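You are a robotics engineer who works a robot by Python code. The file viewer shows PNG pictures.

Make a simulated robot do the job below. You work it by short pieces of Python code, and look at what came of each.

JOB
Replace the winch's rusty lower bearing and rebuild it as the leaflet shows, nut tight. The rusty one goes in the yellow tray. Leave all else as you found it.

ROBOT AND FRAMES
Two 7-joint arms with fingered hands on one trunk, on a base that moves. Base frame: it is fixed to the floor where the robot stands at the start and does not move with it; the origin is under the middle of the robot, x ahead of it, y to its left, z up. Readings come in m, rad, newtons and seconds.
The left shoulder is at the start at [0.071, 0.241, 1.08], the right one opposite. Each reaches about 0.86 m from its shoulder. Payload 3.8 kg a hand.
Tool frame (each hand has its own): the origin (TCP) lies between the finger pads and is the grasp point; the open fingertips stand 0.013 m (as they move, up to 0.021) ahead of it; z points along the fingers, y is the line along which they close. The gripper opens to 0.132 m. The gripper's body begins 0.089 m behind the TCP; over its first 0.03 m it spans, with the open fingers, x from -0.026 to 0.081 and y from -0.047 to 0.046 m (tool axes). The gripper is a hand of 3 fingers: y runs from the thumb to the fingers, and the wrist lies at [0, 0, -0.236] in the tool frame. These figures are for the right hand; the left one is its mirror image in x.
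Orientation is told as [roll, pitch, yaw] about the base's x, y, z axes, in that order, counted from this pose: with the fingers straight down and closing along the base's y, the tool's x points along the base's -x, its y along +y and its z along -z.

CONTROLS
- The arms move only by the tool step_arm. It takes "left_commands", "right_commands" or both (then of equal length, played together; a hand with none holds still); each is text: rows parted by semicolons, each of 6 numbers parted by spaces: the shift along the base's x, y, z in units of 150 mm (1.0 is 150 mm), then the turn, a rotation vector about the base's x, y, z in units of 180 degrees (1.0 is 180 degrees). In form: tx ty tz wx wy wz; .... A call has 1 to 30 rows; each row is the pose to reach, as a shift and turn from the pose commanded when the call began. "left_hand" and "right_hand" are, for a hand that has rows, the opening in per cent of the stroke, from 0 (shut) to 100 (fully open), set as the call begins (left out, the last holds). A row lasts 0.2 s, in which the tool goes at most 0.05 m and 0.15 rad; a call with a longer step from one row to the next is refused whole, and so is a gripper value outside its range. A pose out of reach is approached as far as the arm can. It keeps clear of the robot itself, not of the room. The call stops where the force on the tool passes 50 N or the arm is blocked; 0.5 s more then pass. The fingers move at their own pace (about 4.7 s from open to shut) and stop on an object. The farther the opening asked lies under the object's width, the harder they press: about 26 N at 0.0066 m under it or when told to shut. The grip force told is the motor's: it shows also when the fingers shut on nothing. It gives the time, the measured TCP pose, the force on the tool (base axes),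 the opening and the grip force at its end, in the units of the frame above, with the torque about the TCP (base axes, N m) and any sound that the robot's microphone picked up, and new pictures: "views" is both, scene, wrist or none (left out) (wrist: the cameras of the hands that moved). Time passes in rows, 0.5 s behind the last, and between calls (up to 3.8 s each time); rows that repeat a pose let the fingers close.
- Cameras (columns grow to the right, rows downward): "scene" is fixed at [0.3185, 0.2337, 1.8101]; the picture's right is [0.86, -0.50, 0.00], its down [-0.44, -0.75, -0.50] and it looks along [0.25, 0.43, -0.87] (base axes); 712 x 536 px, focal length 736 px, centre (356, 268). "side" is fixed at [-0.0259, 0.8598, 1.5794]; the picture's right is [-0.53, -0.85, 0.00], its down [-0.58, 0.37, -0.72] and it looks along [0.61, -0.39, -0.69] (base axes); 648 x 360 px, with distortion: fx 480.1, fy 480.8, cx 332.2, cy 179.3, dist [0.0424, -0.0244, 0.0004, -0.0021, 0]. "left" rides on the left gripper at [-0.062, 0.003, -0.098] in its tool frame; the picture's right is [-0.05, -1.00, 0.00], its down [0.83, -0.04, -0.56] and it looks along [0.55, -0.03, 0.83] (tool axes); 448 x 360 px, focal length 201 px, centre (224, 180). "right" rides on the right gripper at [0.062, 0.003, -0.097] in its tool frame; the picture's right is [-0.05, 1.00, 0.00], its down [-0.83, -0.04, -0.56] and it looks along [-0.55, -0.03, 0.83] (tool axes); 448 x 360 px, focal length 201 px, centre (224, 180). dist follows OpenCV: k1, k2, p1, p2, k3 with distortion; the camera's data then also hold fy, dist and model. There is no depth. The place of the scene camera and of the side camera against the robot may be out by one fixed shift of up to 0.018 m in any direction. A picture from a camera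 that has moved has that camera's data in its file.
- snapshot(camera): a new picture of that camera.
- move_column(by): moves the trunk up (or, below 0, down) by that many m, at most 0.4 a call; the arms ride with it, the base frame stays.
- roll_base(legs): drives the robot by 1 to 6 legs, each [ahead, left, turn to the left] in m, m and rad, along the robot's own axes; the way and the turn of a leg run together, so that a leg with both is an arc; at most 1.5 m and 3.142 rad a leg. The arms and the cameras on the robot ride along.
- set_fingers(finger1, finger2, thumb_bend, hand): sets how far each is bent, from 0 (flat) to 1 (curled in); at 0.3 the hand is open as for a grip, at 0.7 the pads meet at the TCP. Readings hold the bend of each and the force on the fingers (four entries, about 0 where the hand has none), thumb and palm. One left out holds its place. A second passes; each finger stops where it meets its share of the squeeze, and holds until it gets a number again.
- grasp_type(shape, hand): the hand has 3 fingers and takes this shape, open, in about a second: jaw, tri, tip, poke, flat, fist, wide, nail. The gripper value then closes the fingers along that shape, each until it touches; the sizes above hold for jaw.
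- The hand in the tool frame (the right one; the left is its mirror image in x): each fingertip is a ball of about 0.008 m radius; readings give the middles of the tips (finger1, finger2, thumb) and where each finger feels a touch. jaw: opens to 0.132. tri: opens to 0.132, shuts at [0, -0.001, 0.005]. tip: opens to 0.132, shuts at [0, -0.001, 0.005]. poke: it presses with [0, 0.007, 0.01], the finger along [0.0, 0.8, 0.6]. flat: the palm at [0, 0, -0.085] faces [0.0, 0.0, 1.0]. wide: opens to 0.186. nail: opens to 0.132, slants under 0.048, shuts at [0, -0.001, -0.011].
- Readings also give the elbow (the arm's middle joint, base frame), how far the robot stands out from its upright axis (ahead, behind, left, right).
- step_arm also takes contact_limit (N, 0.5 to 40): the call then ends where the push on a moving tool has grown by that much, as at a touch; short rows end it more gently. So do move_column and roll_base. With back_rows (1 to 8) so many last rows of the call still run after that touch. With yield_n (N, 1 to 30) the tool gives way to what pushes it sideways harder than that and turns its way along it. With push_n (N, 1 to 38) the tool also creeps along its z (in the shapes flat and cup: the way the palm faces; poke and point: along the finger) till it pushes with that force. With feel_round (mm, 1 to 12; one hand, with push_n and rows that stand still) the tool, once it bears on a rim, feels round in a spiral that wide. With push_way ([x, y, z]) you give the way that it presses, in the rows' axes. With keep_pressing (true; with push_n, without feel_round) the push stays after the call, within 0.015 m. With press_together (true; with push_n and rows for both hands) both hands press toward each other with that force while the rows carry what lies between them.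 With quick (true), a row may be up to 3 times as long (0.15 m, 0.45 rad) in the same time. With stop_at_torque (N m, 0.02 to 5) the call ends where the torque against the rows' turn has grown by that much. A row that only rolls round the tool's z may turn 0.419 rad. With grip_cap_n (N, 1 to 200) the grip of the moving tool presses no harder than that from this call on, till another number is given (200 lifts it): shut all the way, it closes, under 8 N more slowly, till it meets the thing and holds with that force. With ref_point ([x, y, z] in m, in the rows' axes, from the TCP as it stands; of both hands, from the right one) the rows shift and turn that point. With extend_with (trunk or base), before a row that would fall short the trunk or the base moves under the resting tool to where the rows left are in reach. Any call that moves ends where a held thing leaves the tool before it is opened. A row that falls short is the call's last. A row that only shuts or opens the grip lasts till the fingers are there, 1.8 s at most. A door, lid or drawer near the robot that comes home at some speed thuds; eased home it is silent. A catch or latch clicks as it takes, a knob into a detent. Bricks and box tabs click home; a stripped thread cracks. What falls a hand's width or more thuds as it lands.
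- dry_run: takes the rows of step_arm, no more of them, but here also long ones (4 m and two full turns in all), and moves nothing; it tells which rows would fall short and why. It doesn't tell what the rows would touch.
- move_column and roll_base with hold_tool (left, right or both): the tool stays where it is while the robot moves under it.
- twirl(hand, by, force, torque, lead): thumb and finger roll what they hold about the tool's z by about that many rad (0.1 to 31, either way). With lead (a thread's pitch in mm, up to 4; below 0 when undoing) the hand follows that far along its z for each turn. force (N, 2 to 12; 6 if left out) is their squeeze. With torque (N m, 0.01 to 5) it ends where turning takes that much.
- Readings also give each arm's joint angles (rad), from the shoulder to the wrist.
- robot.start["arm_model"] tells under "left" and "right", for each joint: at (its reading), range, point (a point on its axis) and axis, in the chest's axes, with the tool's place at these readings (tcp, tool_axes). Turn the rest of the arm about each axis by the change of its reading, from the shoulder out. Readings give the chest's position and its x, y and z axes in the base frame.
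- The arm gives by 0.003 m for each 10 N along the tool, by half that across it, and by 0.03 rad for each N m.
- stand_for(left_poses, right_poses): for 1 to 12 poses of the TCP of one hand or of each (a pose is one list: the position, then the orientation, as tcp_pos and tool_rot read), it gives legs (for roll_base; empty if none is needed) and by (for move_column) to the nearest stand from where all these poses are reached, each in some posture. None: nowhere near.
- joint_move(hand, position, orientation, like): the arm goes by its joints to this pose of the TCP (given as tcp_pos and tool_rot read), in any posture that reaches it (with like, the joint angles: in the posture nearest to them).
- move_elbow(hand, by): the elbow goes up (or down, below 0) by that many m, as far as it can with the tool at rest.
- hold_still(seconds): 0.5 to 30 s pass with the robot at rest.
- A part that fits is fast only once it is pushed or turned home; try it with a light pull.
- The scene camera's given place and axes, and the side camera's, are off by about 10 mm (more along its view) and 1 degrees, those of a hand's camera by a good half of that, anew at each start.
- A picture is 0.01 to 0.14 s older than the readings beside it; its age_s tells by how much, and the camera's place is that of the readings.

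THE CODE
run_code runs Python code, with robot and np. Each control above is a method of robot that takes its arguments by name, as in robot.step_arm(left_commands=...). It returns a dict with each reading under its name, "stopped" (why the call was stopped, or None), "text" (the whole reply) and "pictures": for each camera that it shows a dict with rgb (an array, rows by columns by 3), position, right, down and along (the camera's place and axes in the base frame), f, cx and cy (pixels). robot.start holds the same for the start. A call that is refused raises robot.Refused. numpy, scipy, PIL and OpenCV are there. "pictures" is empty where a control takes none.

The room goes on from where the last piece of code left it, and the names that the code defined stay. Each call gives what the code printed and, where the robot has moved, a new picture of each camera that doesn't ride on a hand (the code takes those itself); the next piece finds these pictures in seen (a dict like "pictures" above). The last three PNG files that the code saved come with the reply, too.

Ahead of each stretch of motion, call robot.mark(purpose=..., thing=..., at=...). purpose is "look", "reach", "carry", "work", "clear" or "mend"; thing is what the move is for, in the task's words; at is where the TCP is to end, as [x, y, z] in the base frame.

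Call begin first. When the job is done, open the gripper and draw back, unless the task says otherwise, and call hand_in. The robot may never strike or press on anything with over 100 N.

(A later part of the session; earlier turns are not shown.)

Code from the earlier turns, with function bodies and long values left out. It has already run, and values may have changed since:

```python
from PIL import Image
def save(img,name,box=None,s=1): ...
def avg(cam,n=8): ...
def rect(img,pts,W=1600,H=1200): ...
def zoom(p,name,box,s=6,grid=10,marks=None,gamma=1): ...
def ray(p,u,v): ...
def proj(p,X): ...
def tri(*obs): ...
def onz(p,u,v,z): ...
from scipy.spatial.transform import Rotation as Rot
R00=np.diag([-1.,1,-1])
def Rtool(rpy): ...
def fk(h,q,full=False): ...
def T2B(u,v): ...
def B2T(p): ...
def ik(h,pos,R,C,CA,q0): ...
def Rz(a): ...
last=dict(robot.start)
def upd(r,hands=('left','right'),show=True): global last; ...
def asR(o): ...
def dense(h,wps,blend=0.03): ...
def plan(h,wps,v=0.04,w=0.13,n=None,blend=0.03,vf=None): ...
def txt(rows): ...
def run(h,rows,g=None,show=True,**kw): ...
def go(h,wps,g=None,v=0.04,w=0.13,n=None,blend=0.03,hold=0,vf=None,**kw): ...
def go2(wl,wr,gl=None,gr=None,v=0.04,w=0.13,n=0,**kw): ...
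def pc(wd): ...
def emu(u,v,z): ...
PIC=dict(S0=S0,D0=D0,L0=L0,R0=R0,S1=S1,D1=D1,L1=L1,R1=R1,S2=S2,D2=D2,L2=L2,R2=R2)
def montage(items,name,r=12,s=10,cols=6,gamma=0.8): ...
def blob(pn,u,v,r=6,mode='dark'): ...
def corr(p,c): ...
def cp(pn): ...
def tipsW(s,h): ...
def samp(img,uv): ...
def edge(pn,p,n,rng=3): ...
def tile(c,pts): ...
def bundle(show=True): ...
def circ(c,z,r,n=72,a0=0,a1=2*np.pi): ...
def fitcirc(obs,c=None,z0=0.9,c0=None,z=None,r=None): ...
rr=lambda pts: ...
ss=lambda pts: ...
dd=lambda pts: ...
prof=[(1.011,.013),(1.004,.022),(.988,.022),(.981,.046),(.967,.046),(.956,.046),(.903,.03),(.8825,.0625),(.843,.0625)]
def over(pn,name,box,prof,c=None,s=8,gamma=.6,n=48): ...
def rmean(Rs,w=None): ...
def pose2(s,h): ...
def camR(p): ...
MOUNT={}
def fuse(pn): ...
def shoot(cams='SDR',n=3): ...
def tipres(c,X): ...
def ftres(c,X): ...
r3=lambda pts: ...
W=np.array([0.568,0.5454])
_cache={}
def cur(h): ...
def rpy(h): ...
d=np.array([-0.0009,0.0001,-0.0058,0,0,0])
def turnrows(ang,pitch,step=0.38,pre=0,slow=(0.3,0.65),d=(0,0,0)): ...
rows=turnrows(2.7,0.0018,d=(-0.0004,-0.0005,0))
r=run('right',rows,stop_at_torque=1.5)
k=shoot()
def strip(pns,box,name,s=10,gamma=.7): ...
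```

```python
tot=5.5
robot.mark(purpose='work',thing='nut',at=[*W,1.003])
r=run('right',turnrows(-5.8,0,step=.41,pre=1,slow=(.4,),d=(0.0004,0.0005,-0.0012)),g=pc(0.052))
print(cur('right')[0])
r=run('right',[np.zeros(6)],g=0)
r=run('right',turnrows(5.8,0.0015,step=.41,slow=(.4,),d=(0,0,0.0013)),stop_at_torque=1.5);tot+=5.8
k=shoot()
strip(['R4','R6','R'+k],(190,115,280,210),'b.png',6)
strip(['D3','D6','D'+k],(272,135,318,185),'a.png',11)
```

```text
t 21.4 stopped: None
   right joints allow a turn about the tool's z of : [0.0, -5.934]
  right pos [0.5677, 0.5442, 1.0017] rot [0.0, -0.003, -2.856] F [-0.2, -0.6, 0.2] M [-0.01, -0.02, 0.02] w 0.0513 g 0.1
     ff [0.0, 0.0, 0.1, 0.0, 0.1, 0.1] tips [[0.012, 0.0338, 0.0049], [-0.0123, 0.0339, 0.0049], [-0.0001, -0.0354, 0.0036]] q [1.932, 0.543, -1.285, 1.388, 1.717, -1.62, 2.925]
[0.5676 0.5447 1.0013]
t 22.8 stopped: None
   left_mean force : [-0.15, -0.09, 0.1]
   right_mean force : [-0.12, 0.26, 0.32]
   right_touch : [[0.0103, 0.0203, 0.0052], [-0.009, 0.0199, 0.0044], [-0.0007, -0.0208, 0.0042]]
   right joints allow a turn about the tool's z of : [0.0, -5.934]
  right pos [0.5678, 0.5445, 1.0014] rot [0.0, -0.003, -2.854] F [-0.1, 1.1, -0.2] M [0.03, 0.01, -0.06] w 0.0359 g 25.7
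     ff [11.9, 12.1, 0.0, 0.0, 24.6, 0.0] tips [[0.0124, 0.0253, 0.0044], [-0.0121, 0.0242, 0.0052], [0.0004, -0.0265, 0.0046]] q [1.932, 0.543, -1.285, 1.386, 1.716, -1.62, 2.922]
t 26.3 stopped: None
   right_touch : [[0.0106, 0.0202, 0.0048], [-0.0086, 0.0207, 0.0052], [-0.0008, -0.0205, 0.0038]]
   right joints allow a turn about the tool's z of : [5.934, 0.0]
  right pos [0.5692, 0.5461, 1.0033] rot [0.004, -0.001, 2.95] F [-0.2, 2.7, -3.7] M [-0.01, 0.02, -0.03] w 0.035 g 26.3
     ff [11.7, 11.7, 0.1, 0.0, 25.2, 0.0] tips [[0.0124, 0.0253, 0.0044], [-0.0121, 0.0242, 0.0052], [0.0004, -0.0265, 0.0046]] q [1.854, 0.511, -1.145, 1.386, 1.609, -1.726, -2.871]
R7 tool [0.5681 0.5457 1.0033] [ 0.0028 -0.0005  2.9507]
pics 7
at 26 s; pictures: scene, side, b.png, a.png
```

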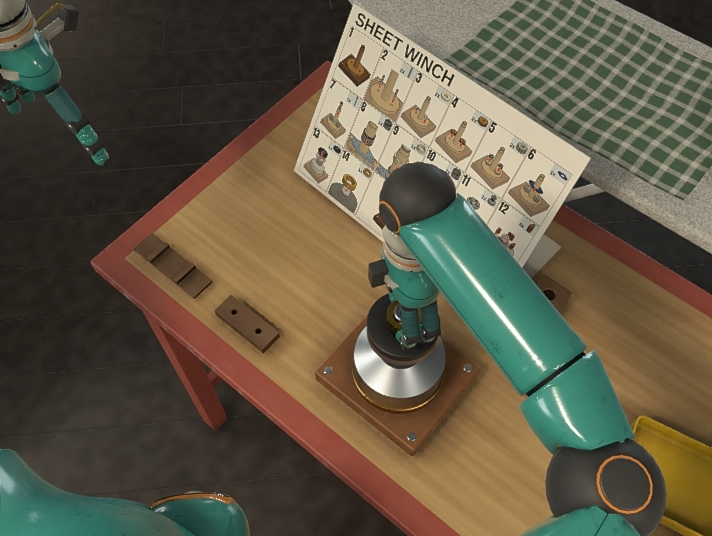

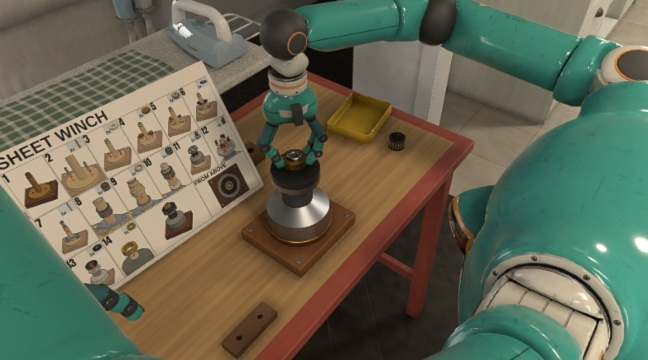

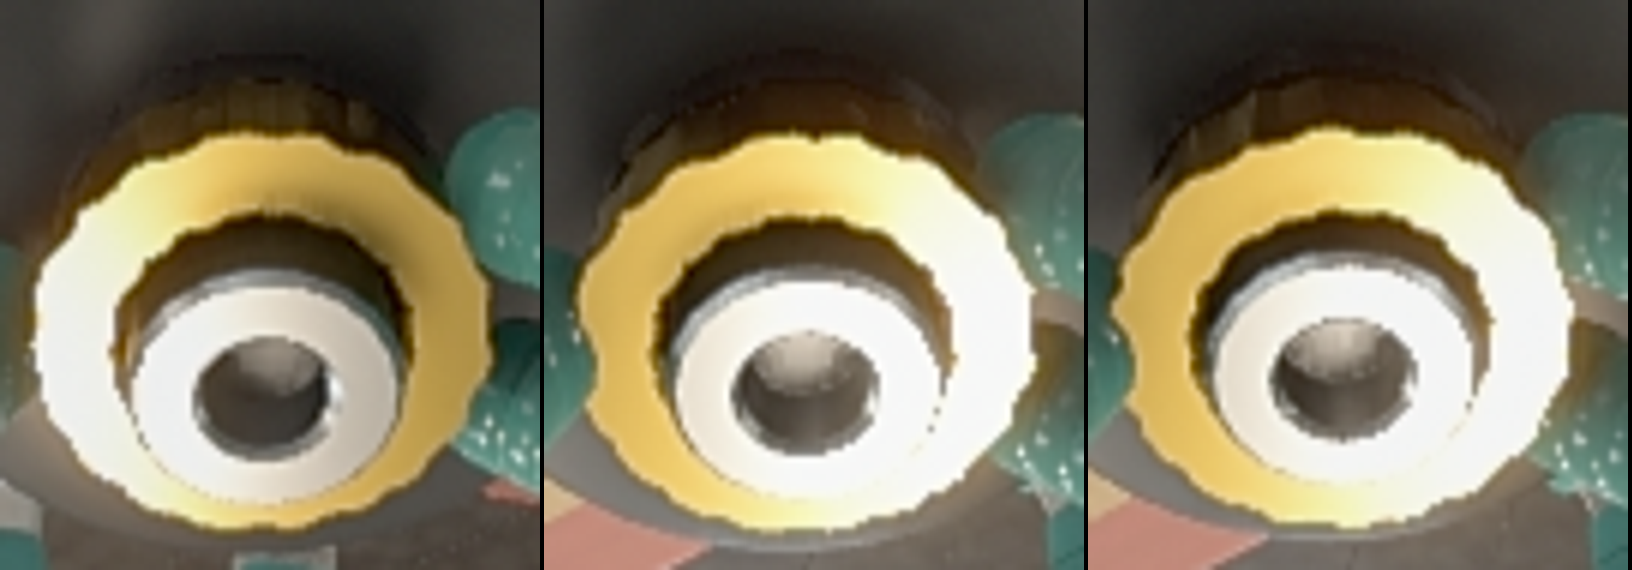

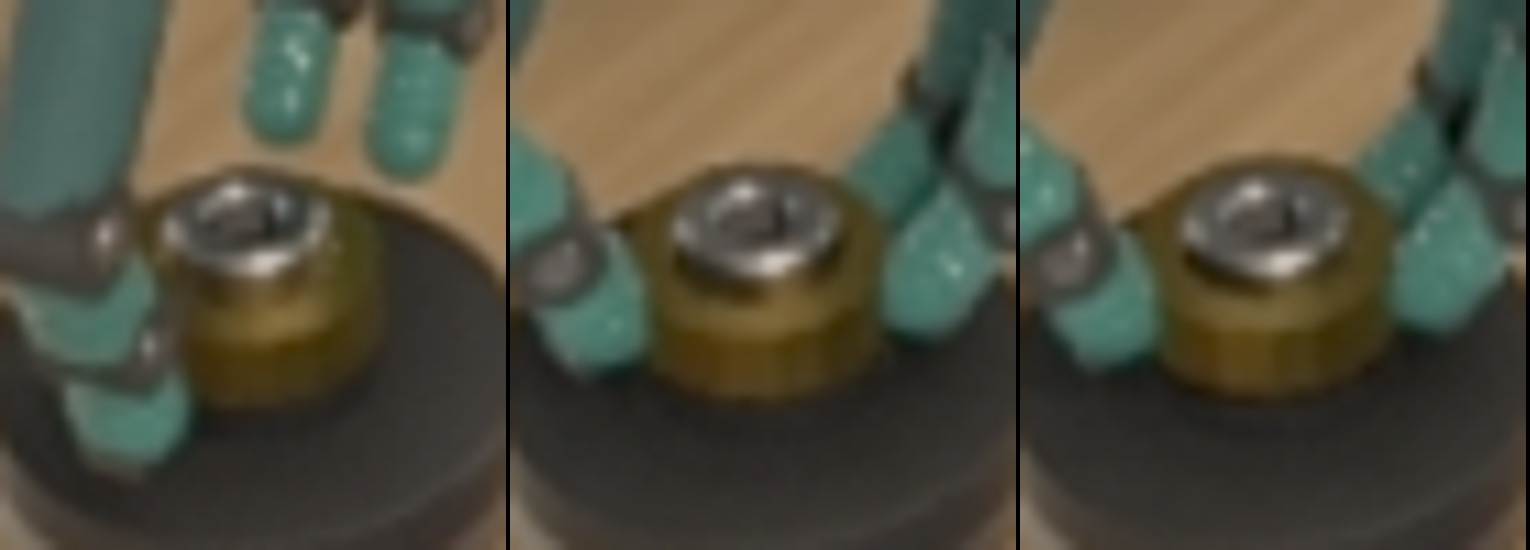

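```python
def undo_stroke():
    global tot
    r=run('right',turnrows(-5.8,0,step=.41,pre=1,slow=(.4,),d=(0,0,-0.0013)),g=pc(0.052),show=False)
    r=run('right',[np.zeros(6)],g=0)
    r=run('right',turnrows(5.8,0.0015,step=.41,slow=(.4,),d=(0,0,0.0013)),stop_at_torque=1.5);tot+=5.8
    k=shoot()
    strip(['R4','R7','R'+k],(190,115,280,210),'b.png',6)
    strip(['D3','D7','D'+k],(272,135,318,185),'a.png',11)
robot.mark(purpose='work',thing='nut',at=[*W,1.005])
undo_stroke()
```

```text
t 33.2 stopped: None
   left_mean force : [0.2, -0.08, -0.15]
   right_mean force : [-0.02, 0.41, 0.18]
   right_touch : [[0.0097, 0.0194, 0.0054], [-0.0096, 0.0199, 0.0047], [0.0007, -0.0217, 0.0039]]
   right joints allow a turn about the tool's z of : [0.0, -5.934]
  right pos [0.5687, 0.5458, 1.0027] rot [-0.002, -0.002, -2.846] F [0.9, 1.0, 0.5] M [-0.04, 0.03, -0.05] w 0.0375 g 18.4
     ff [8.0, 8.4, 0.0, 0.0, 17.2, 0.1] tips [[0.0118, 0.0239, 0.005], [-0.0133, 0.0258, 0.0054], [0.0, -0.0277, 0.0034]] q [1.904, 0.536, -1.239, 1.388, 1.682, -1.651, 2.918]
t 37.1 stopped: None
   right_touch : [[0.009, 0.0195, 0.0047], [-0.0087, 0.0203, 0.0049], [0.0012, -0.022, 0.0033]]
   right joints allow a turn about the tool's z of : [5.934, 0.0]
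  right pos [0.5692, 0.5459, 1.0038] rot [-0.004, 0.001, 2.95] F [0.7, -1.5, -4.0] M [-0.01, 0.01, -0.05] w 0.0364 g 25.8
     ff [12.6, 13.3, 0.0, 0.0, 22.8, 0.0] tips [[0.0118, 0.0239, 0.005], [-0.0133, 0.0258, 0.0054], [0.0003, -0.027, 0.0042]] q [1.85, 0.511, -1.136, 1.391, 1.602, -1.73, -2.868]
R8 tool [0.568  0.5451 1.0037] [-0.0029  0.0013  2.9508]
pics 8
at 37 s; pictures: scene, side, b.png, a.png
```

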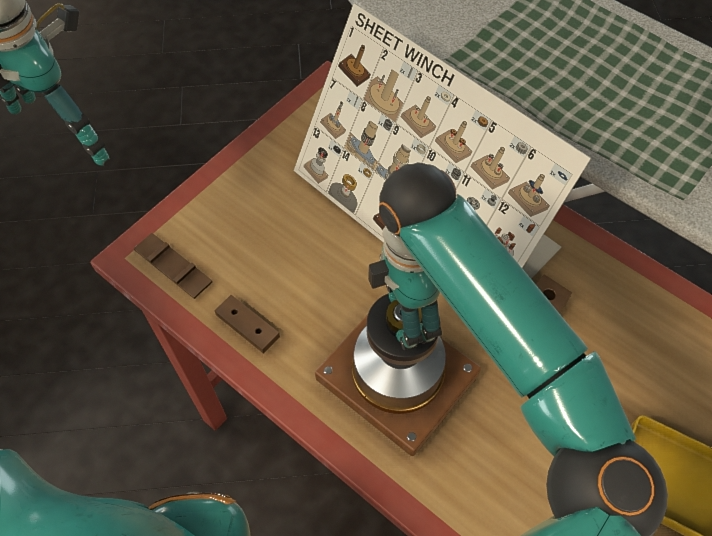

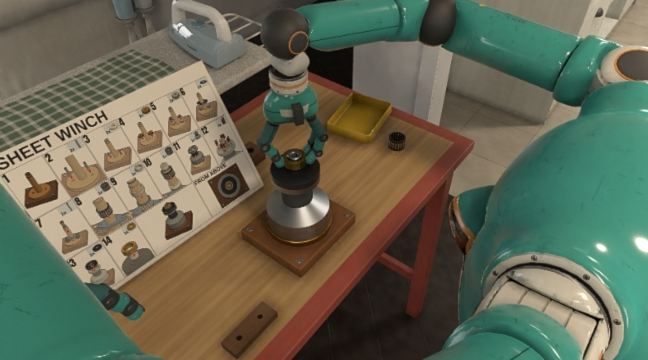

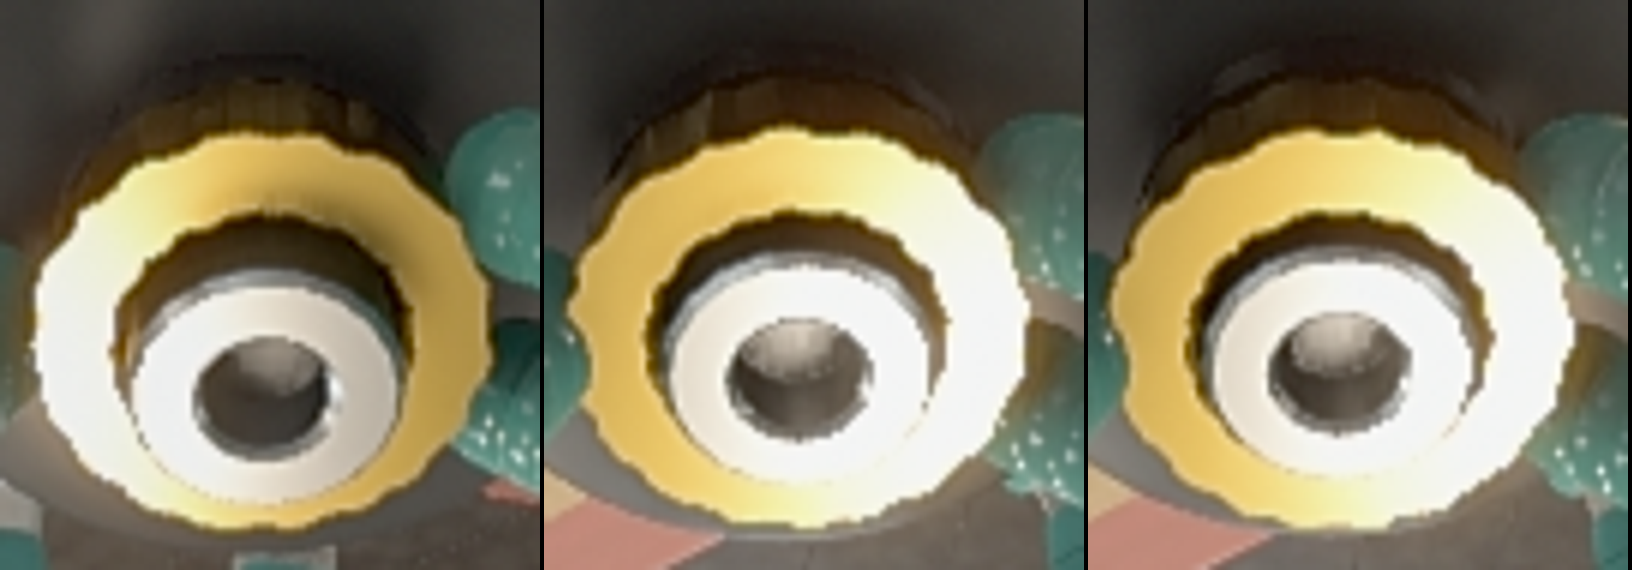

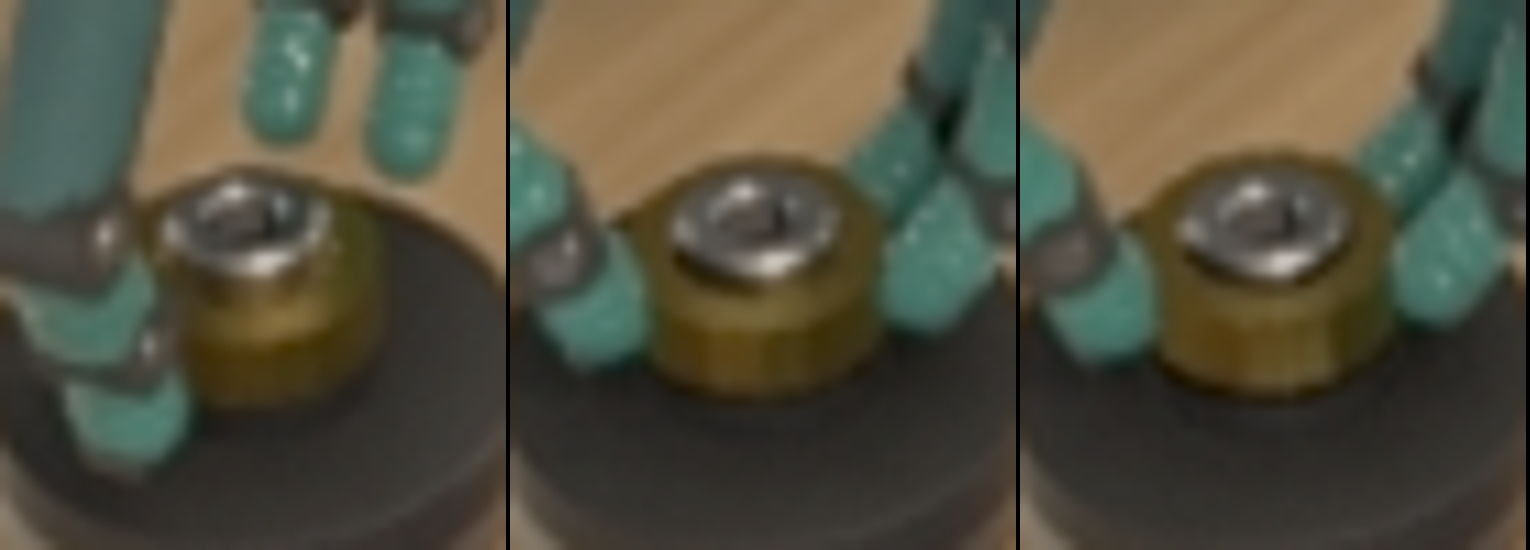

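```python
robot.mark(purpose='work',thing='nut',at=[*W,1.006])
undo_stroke()
```

```text
t 43.6 stopped: None
   left_mean force : [-0.22, -0.15, -0.23]
   right_mean force : [0.1, 0.32, 0.31]
   right_touch : [[0.0087, 0.0212, 0.0053], [-0.0098, 0.0191, 0.0055], [-0.0002, -0.0216, 0.0044]]
   right joints allow a turn about the tool's z of : [0.0, -5.934]
  right pos [0.5688, 0.5459, 1.0039] rot [0.001, 0.0, -2.851] F [-0.4, 1.6, 0.5] M [-0.02, -0.06, 0.01] w 0.0363 g 26.0
     ff [11.7, 11.3, 0.1, 0.0, 23.9, 0.0] tips [[0.0121, 0.0248, 0.0057], [-0.0122, 0.025, 0.0057], [0.0, -0.0262, 0.0041]] q [1.923, 0.541, -1.246, 1.393, 1.691, -1.653, 2.93]
t 47.2 stopped: None
   right_touch : [[0.0094, 0.0198, 0.005], [-0.0098, 0.0199, 0.0053], [-0.0005, -0.0213, 0.004]]
   right joints allow a turn about the tool's z of : [5.934, 0.0]
  right pos [0.5679, 0.546, 1.0068] rot [0.004, -0.002, 2.953] F [0.1, -0.1, -3.3] M [-0.03, 0.02, -0.05] w 0.035 g 26.1
     ff [12.1, 12.3, 0.1, 0.0, 23.6, 0.0] tips [[0.0121, 0.0248, 0.0057], [-0.0122, 0.025, 0.0057], [0.0, -0.0262, 0.0041]] q [1.854, 0.508, -1.127, 1.382, 1.602, -1.742, -2.871]
R9 tool [0.5686 0.5456 1.0071] [ 0.0023 -0.      2.9513]
pics 9
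at 47 s; pictures: scene, side, b.png, a.png
```

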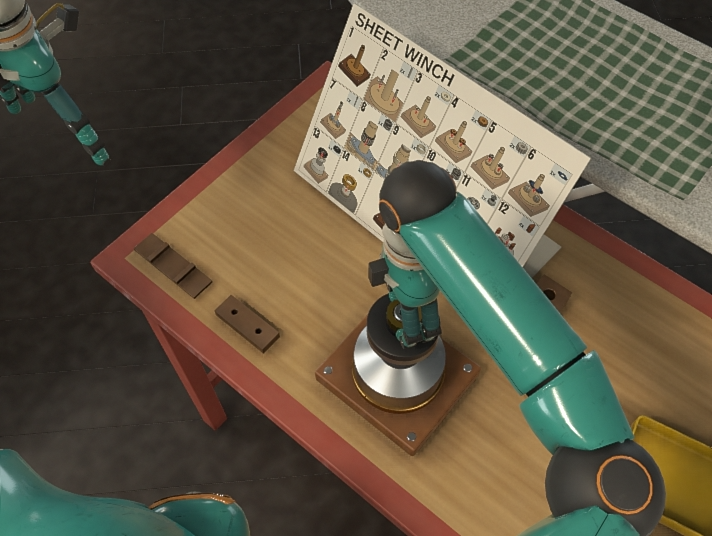

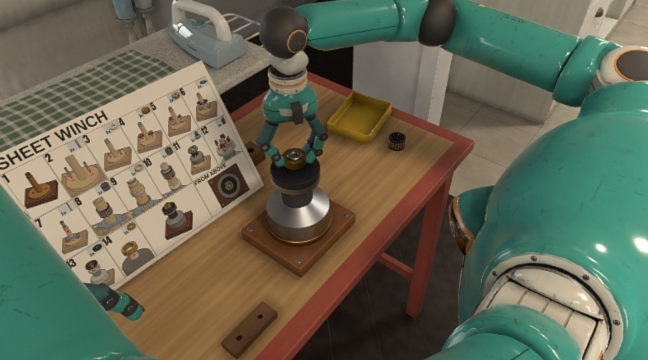

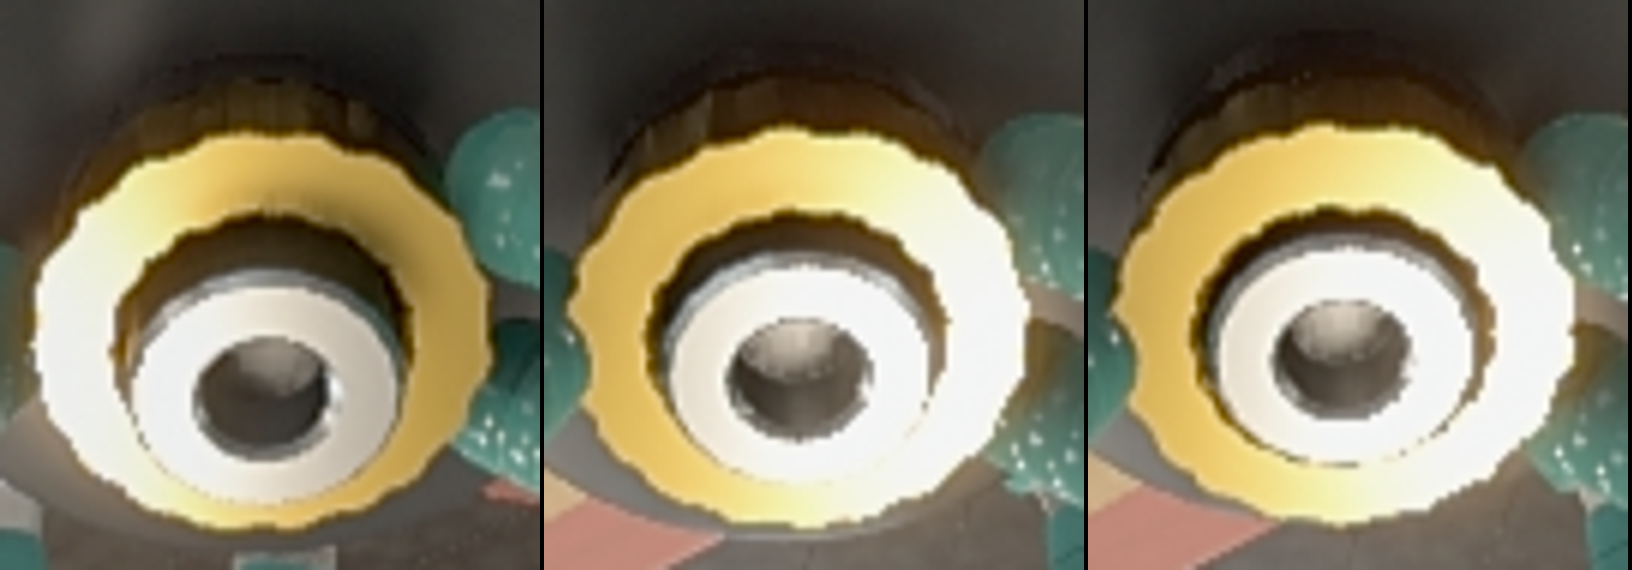

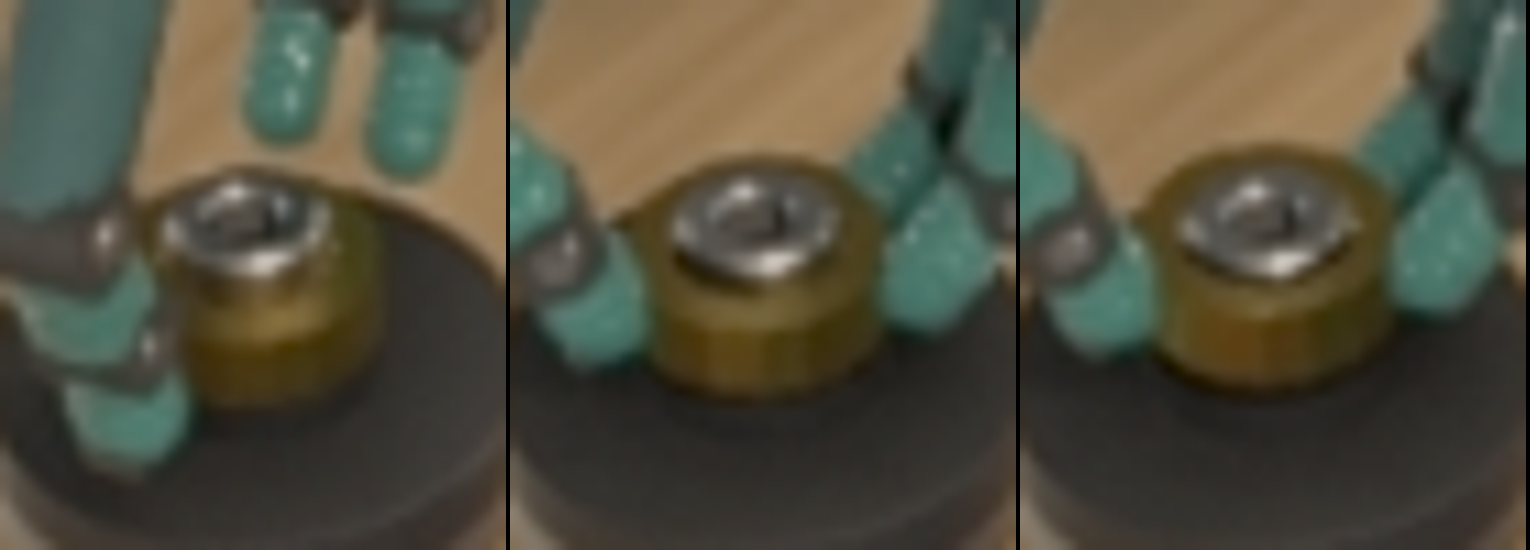

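```python
robot.mark(purpose='work',thing='nut',at=[*W,1.008])
undo_stroke()
```

```text
t 53.3 stopped: None
   left_mean force : [0.16, 0.01, -0.19]
   right_mean force : [-0.06, 0.58, 0.09]
   right_touch : [[0.0101, 0.0194, 0.0048], [-0.0089, 0.0204, 0.0053], [-0.0002, -0.0208, 0.0039]]
   right joints allow a turn about the tool's z of : [0.0, -5.934]
  right pos [0.5678, 0.5462, 1.0053] rot [-0.001, -0.003, -2.847] F [-0.2, 1.0, -0.2] M [-0.03, -0.01, -0.02] w 0.0355 g 26.4
     ff [12.7, 12.2, 0.0, 0.1, 25.6, 0.1] tips [[0.0115, 0.0254, 0.0057], [-0.0119, 0.0246, 0.0051], [0.0004, -0.0274, 0.004]] q [1.908, 0.536, -1.223, 1.389, 1.677, -1.669, 2.927]
t 57.0 stopped: None
   right_touch : [[0.0097, 0.0206, 0.0041], [-0.0095, 0.0202, 0.0052], [0.0003, -0.0209, 0.0044]]
   right joints allow a turn about the tool's z of : [5.934, 0.0]
  right pos [0.5692, 0.5443, 1.0086] rot [0.0, -0.001, 2.949] F [-1.1, -0.6, -1.8] M [0.02, 0.02, 0.01] w 0.0355 g 26.0
     ff [13.6, 13.7, 0.0, 0.0, 25.7, 0.0] tips [[0.0115, 0.0254, 0.0057], [-0.0119, 0.0246, 0.0051], [0.0004, -0.0274, 0.004]] q [1.85, 0.51, -1.124, 1.382, 1.6, -1.744, -2.873]
R10 tool [0.569  0.5442 1.0084] [0.0002 0.0012 2.9492]
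pics 10
at 57 s; pictures: scene, side, b.png, a.png
```

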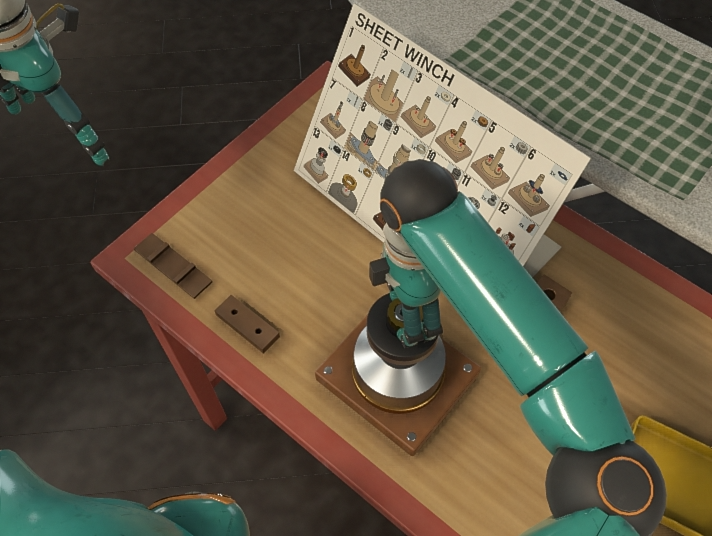

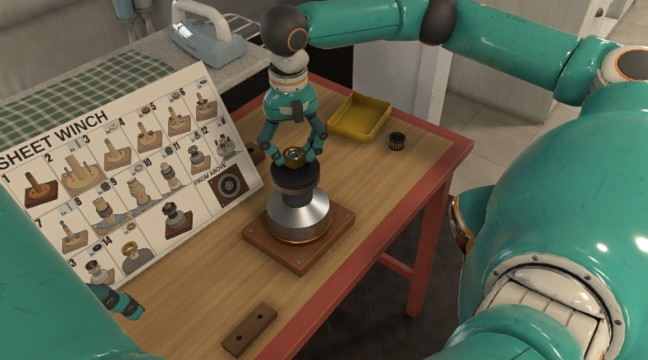

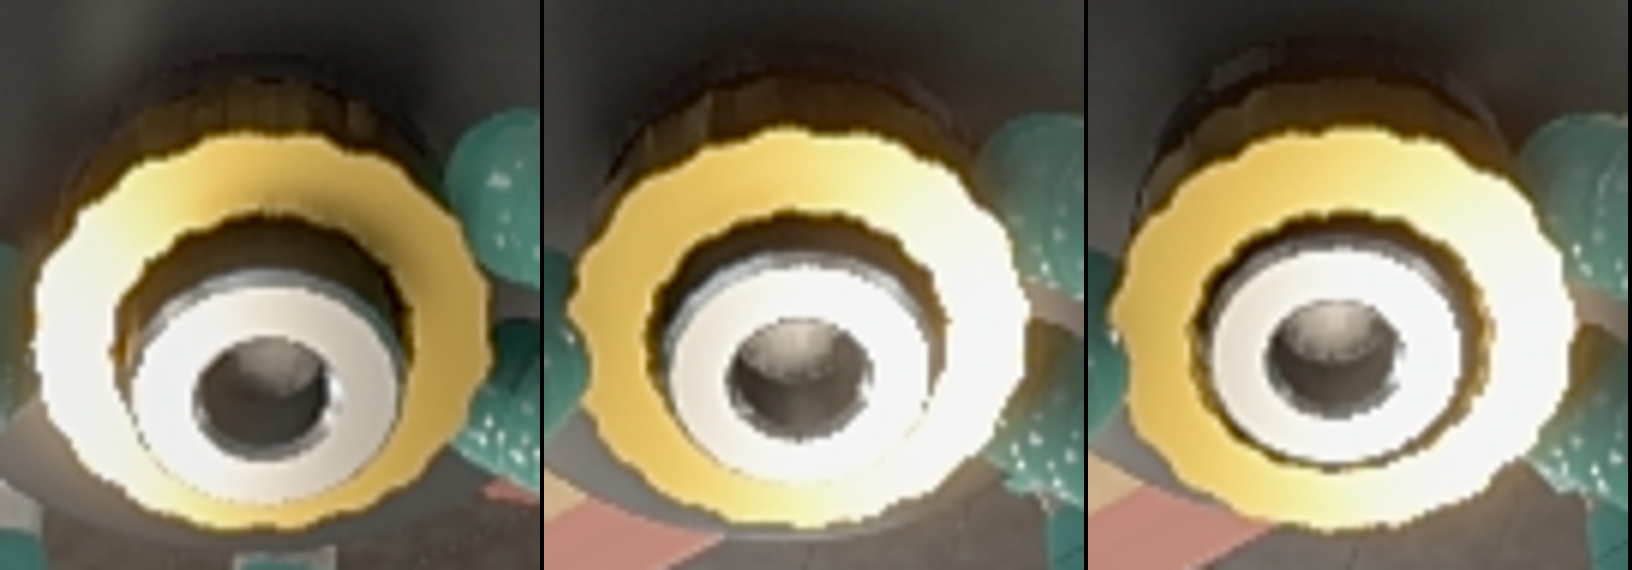

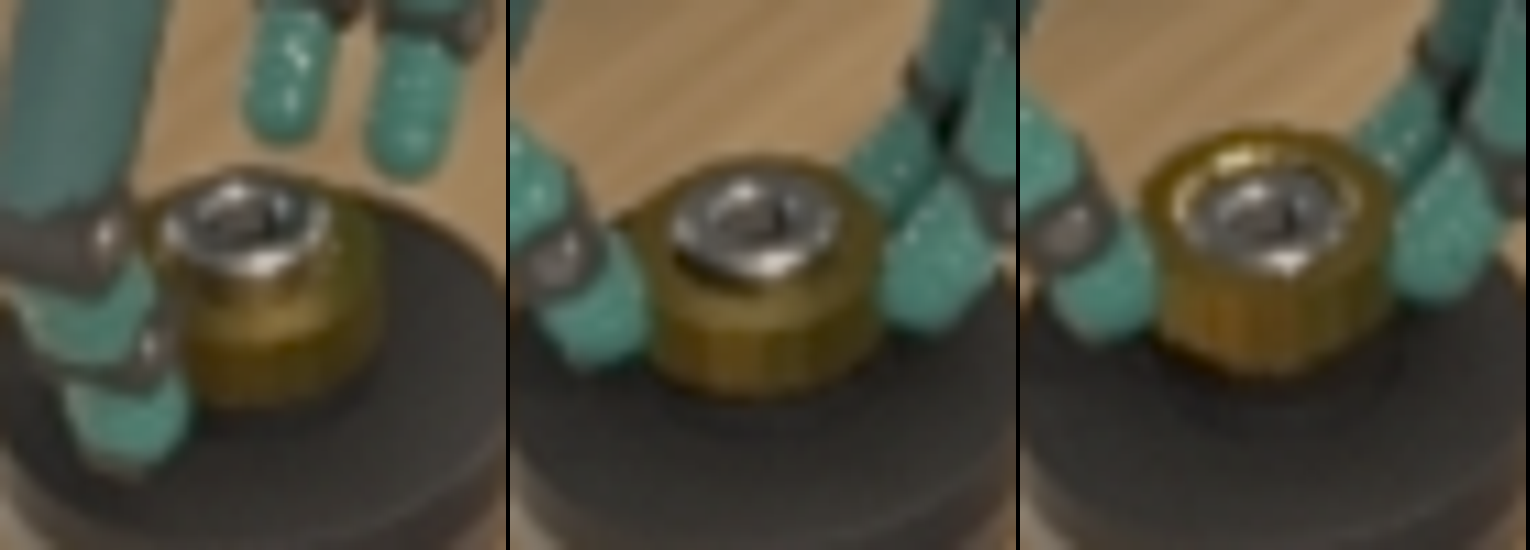

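```python
TH=0.3427;TU=np.array([np.cos(TH),np.sin(TH)]);TV=np.array([-np.sin(TH),np.cos(TH)]);TO=W.copy()
NUTP=T2B(0.105,-0.19)
robot.mark(purpose='carry',thing='nut',at=[*NUTP,0.8135])
r=run('right',[[0,0,z,0,0,0] for z in (0.004,0.012,0.024)],contact_limit=6)
k=shoot()
strip(['R4','R10','R'+k],(190,115,280,210),'b.png',6)
strip(['D3','D10','D'+k],(272,125,318,185),'a.png',10)
```

```text
t 58.4 stopped: None
   right_touch : [[0.0101, 0.0192, 0.0051], [-0.009, 0.0199, 0.0048], [0.0007, -0.022, 0.0045]]
   right joints allow a turn about the tool's z of : [5.934, 0.0]
  right pos [0.5686, 0.5453, 1.0333] rot [0.0, -0.001, 2.949] F [-0.1, -0.1, -1.0] M [-0.05, -0.02, 0.01] w 0.0355 g 26.3
     ff [13.6, 13.7, 0.0, 0.0, 25.7, 0.0] tips [[0.0115, 0.0254, 0.0057], [-0.0119, 0.0246, 0.0051], [0.0004, -0.0274, 0.004]] q [1.887, 0.508, -1.101, 1.356, 1.623, -1.78, -2.88]
R11 tool [0.5687 0.5452 1.0332] [-0.0004  0.0003  2.9493]
pics 11
at 58 s; pictures: scene, side, b.png, a.png
```

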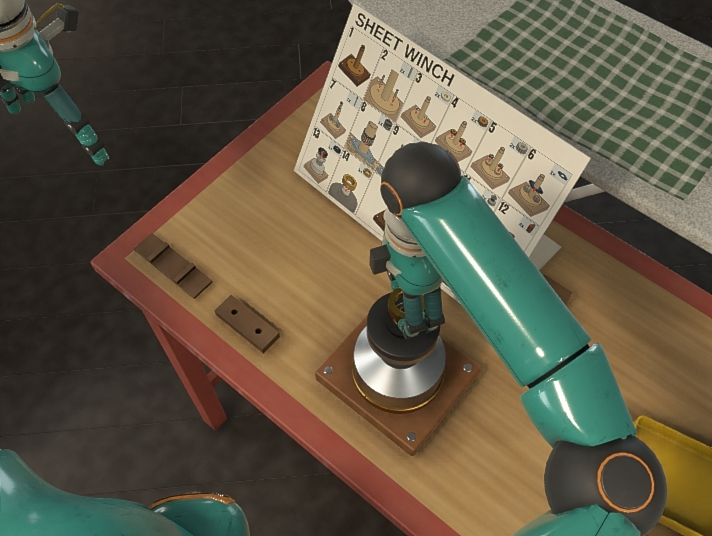

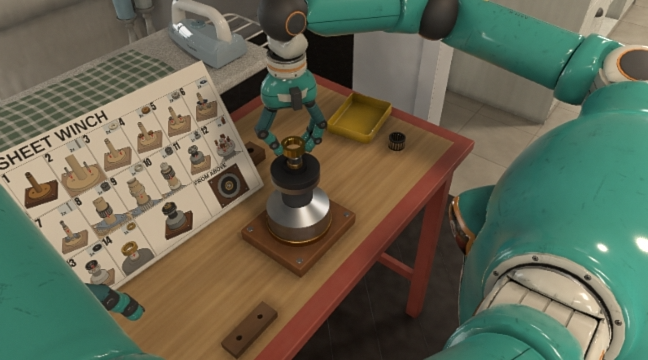

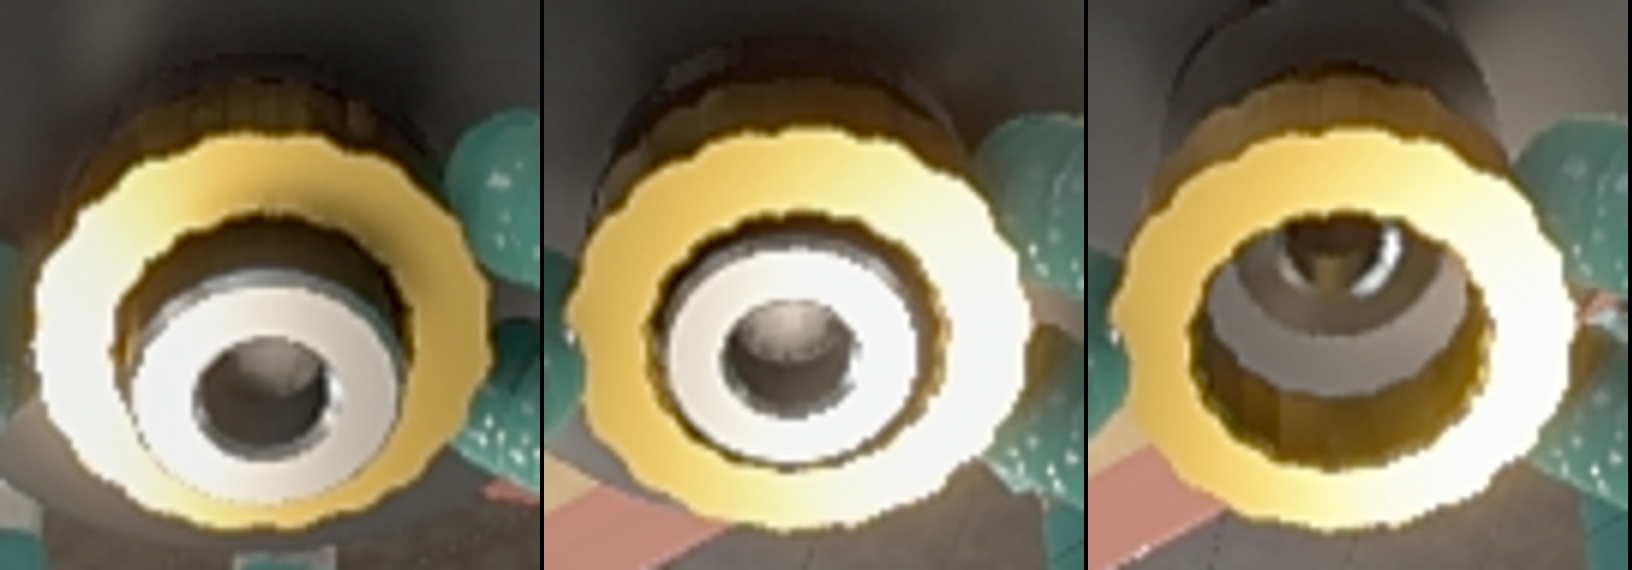

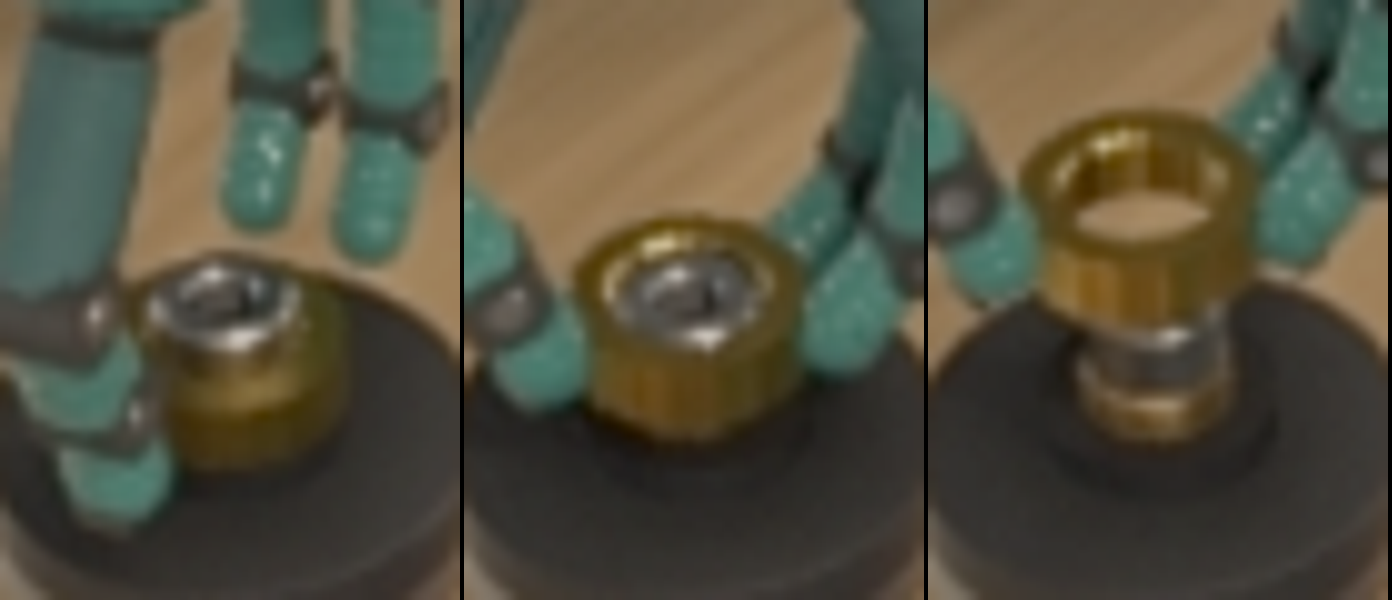

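```python
YN=2.3
mid=W+(NUTP-W)*0.85
wps=[(np.r_[W+(NUTP-W)*0.1,1.043],2.9,0.01),(np.r_[mid,1.03],2.5,0.07),(np.r_[NUTP,0.88],YN,0.05),(np.r_[NUTP,0.822],YN)]
rows=plan('right',wps)
t=robot.dry_run(right_commands=txt(rows))['text'];print(t)
if 'every row' in t:
    run('right',rows)
    z=cur('right')[0][2];print(cur('right')[0],NUTP)
    r=run('right',[[0,0,(0.8125-z)*s,0,0,0] for s in (.45,.8,1)],contact_limit=3)
    k=shoot()
    zoom(PIC['R'+k],'a.png',(100,60,350,280),4)
```

```text
every row is in reach
right fingertips at the last pose, as now bent (base frame): [[0.72, 0.376, 0.817], [0.705, 0.395, 0.817], [0.751, 0.42, 0.818]]
t 61.1 stopped: None
   right_touch : [[0.0106, 0.0205, 0.0046], [-0.0099, 0.0201, 0.0048], [0.0003, -0.0211, 0.0047]]
   right joints allow a turn about the tool's z of : [6.283, -0.175]
  right pos [0.7303, 0.4008, 0.8209] rot [-0.004, -0.003, 2.303] F [0.3, -0.9, -1.6] M [-0.02, -0.02, 0.02] w 0.0355 g 26.4
     ff [13.5, 13.7, 0.0, 0.0, 25.6, 0.0] tips [[0.0115, 0.0254, 0.0057], [-0.0119, 0.0246, 0.0051], [0.0004, -0.0274, 0.004]] q [1.491, 0.731, -1.206, 1.178, 1.415, -1.445, -2.745]
[0.73   0.4014 0.821 ] [0.7307 0.4017]
t 62.0 stopped: None
   right_touch : [[0.0095, 0.02, 0.0067], [-0.0092, 0.0202, 0.005], [-0.0001, -0.021, 0.0037]]
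   right joints allow a turn about the tool's z of : [6.283, -0.175]
  right pos [0.7294, 0.4019, 0.8143] rot [-0.004, -0.002, 2.303] F [-0.9, 0.7, 2.8] M [-0.07, 0.04, -0.02] w 0.0355 g 25.8
     ff [15.6, 14.2, 0.1, 0.1, 25.5, 0.0] tips [[0.0115, 0.0254, 0.0057], [-0.0119, 0.0246, 0.0051], [0.0004, -0.0274, 0.004]] q [1.482, 0.723, -1.208, 1.168, 1.41, -1.435, -2.749]
R12 tool [0.7293 0.4017 0.8147] [-0.0036 -0.0019  2.3021]
pics 12
at 62 s; pictures: scene, side, a.png
```

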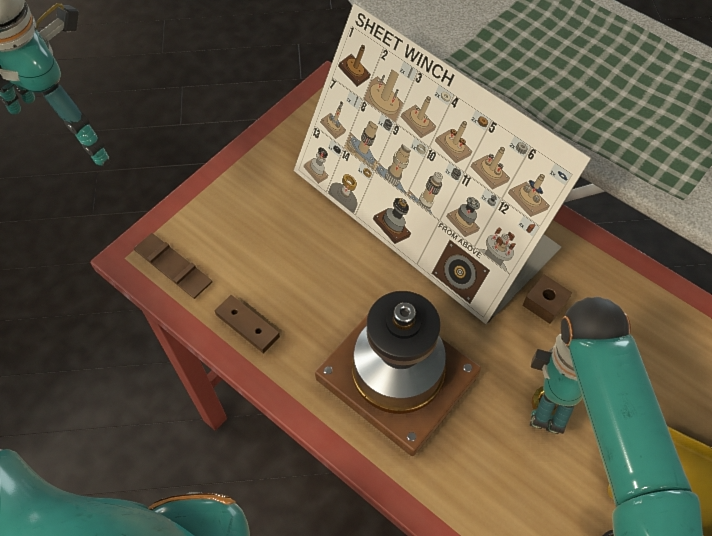

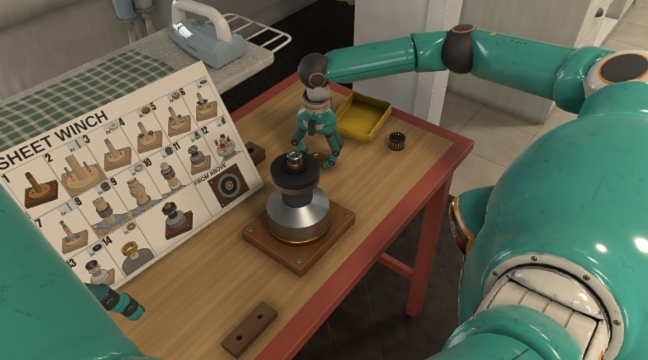

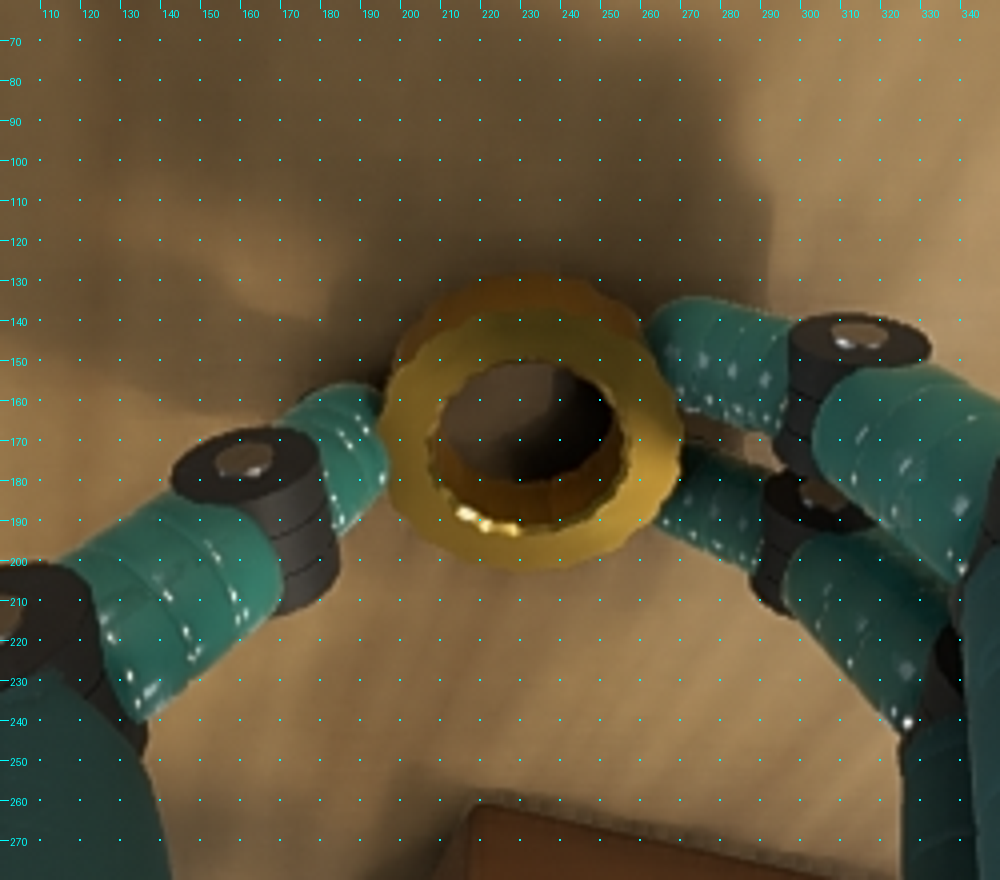

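```python
RWAIT=np.r_[T2B(0.03,-0.23),1.06]
robot.mark(purpose='clear',thing='nut',at=list(RWAIT))
p=cur('right')[0]
rows=plan('right',[(p+[0,0,0.06],YN,0.03),(RWAIT,TH+np.pi/2)])
rows=np.vstack([[[0,0,0.0015,0,0,0],[0,0,0.002,0,0,0],[0,0,0.002,0,0,0]],rows])
run('right',rows,g=pc(0.062))
k=shoot()
save(PIC['R'+k]['rgb'],'a.png',None,2)
rows=plan('left',[(np.r_[W,1.06],TH,0.04),(np.r_[W,0.98],TH)])
print(robot.dry_run(left_commands=txt(rows))['text'])
```

```text
t 64.9 stopped: None
   right joints allow a turn about the tool's z of : [5.236, -0.698]
  right pos [0.6763, 0.3409, 1.06] rot [0.002, -0.002, 1.911] F [0.3, 0.2, 0.0] M [-0.01, 0.02, -0.03] w 0.062 g 0.0
     ff [0.1, 0.0, 0.1, 0.0, 0.1, 0.0] tips [[0.0116, 0.0387, 0.0048], [-0.0116, 0.0389, 0.0055], [0.0007, -0.0399, 0.0036]] q [1.805, 1.084, -1.108, 1.567, 1.745, -1.791, -2.185]
R13 tool [0.6765 0.3414 1.0604] [ 0.0014 -0.0017  1.9105]
pics 13
left hand would fall short: row 9, 10, 11, 12, 13, 14, 15, 16 (row 9: joint 2 at its end (1 is at the shoulder); short by 0.017 m and 0.0 rad; another posture of the arm reaches the last pose; with extend_with the robot looks for a place from which the rows are in reach)
left fingertips at the last pose, as now bent (base frame): [[0.555, 0.618, 0.975], [0.532, 0.61, 0.975], [0.594, 0.474, 0.976]]
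at 65 s; pictures: scene, side, a.png
```

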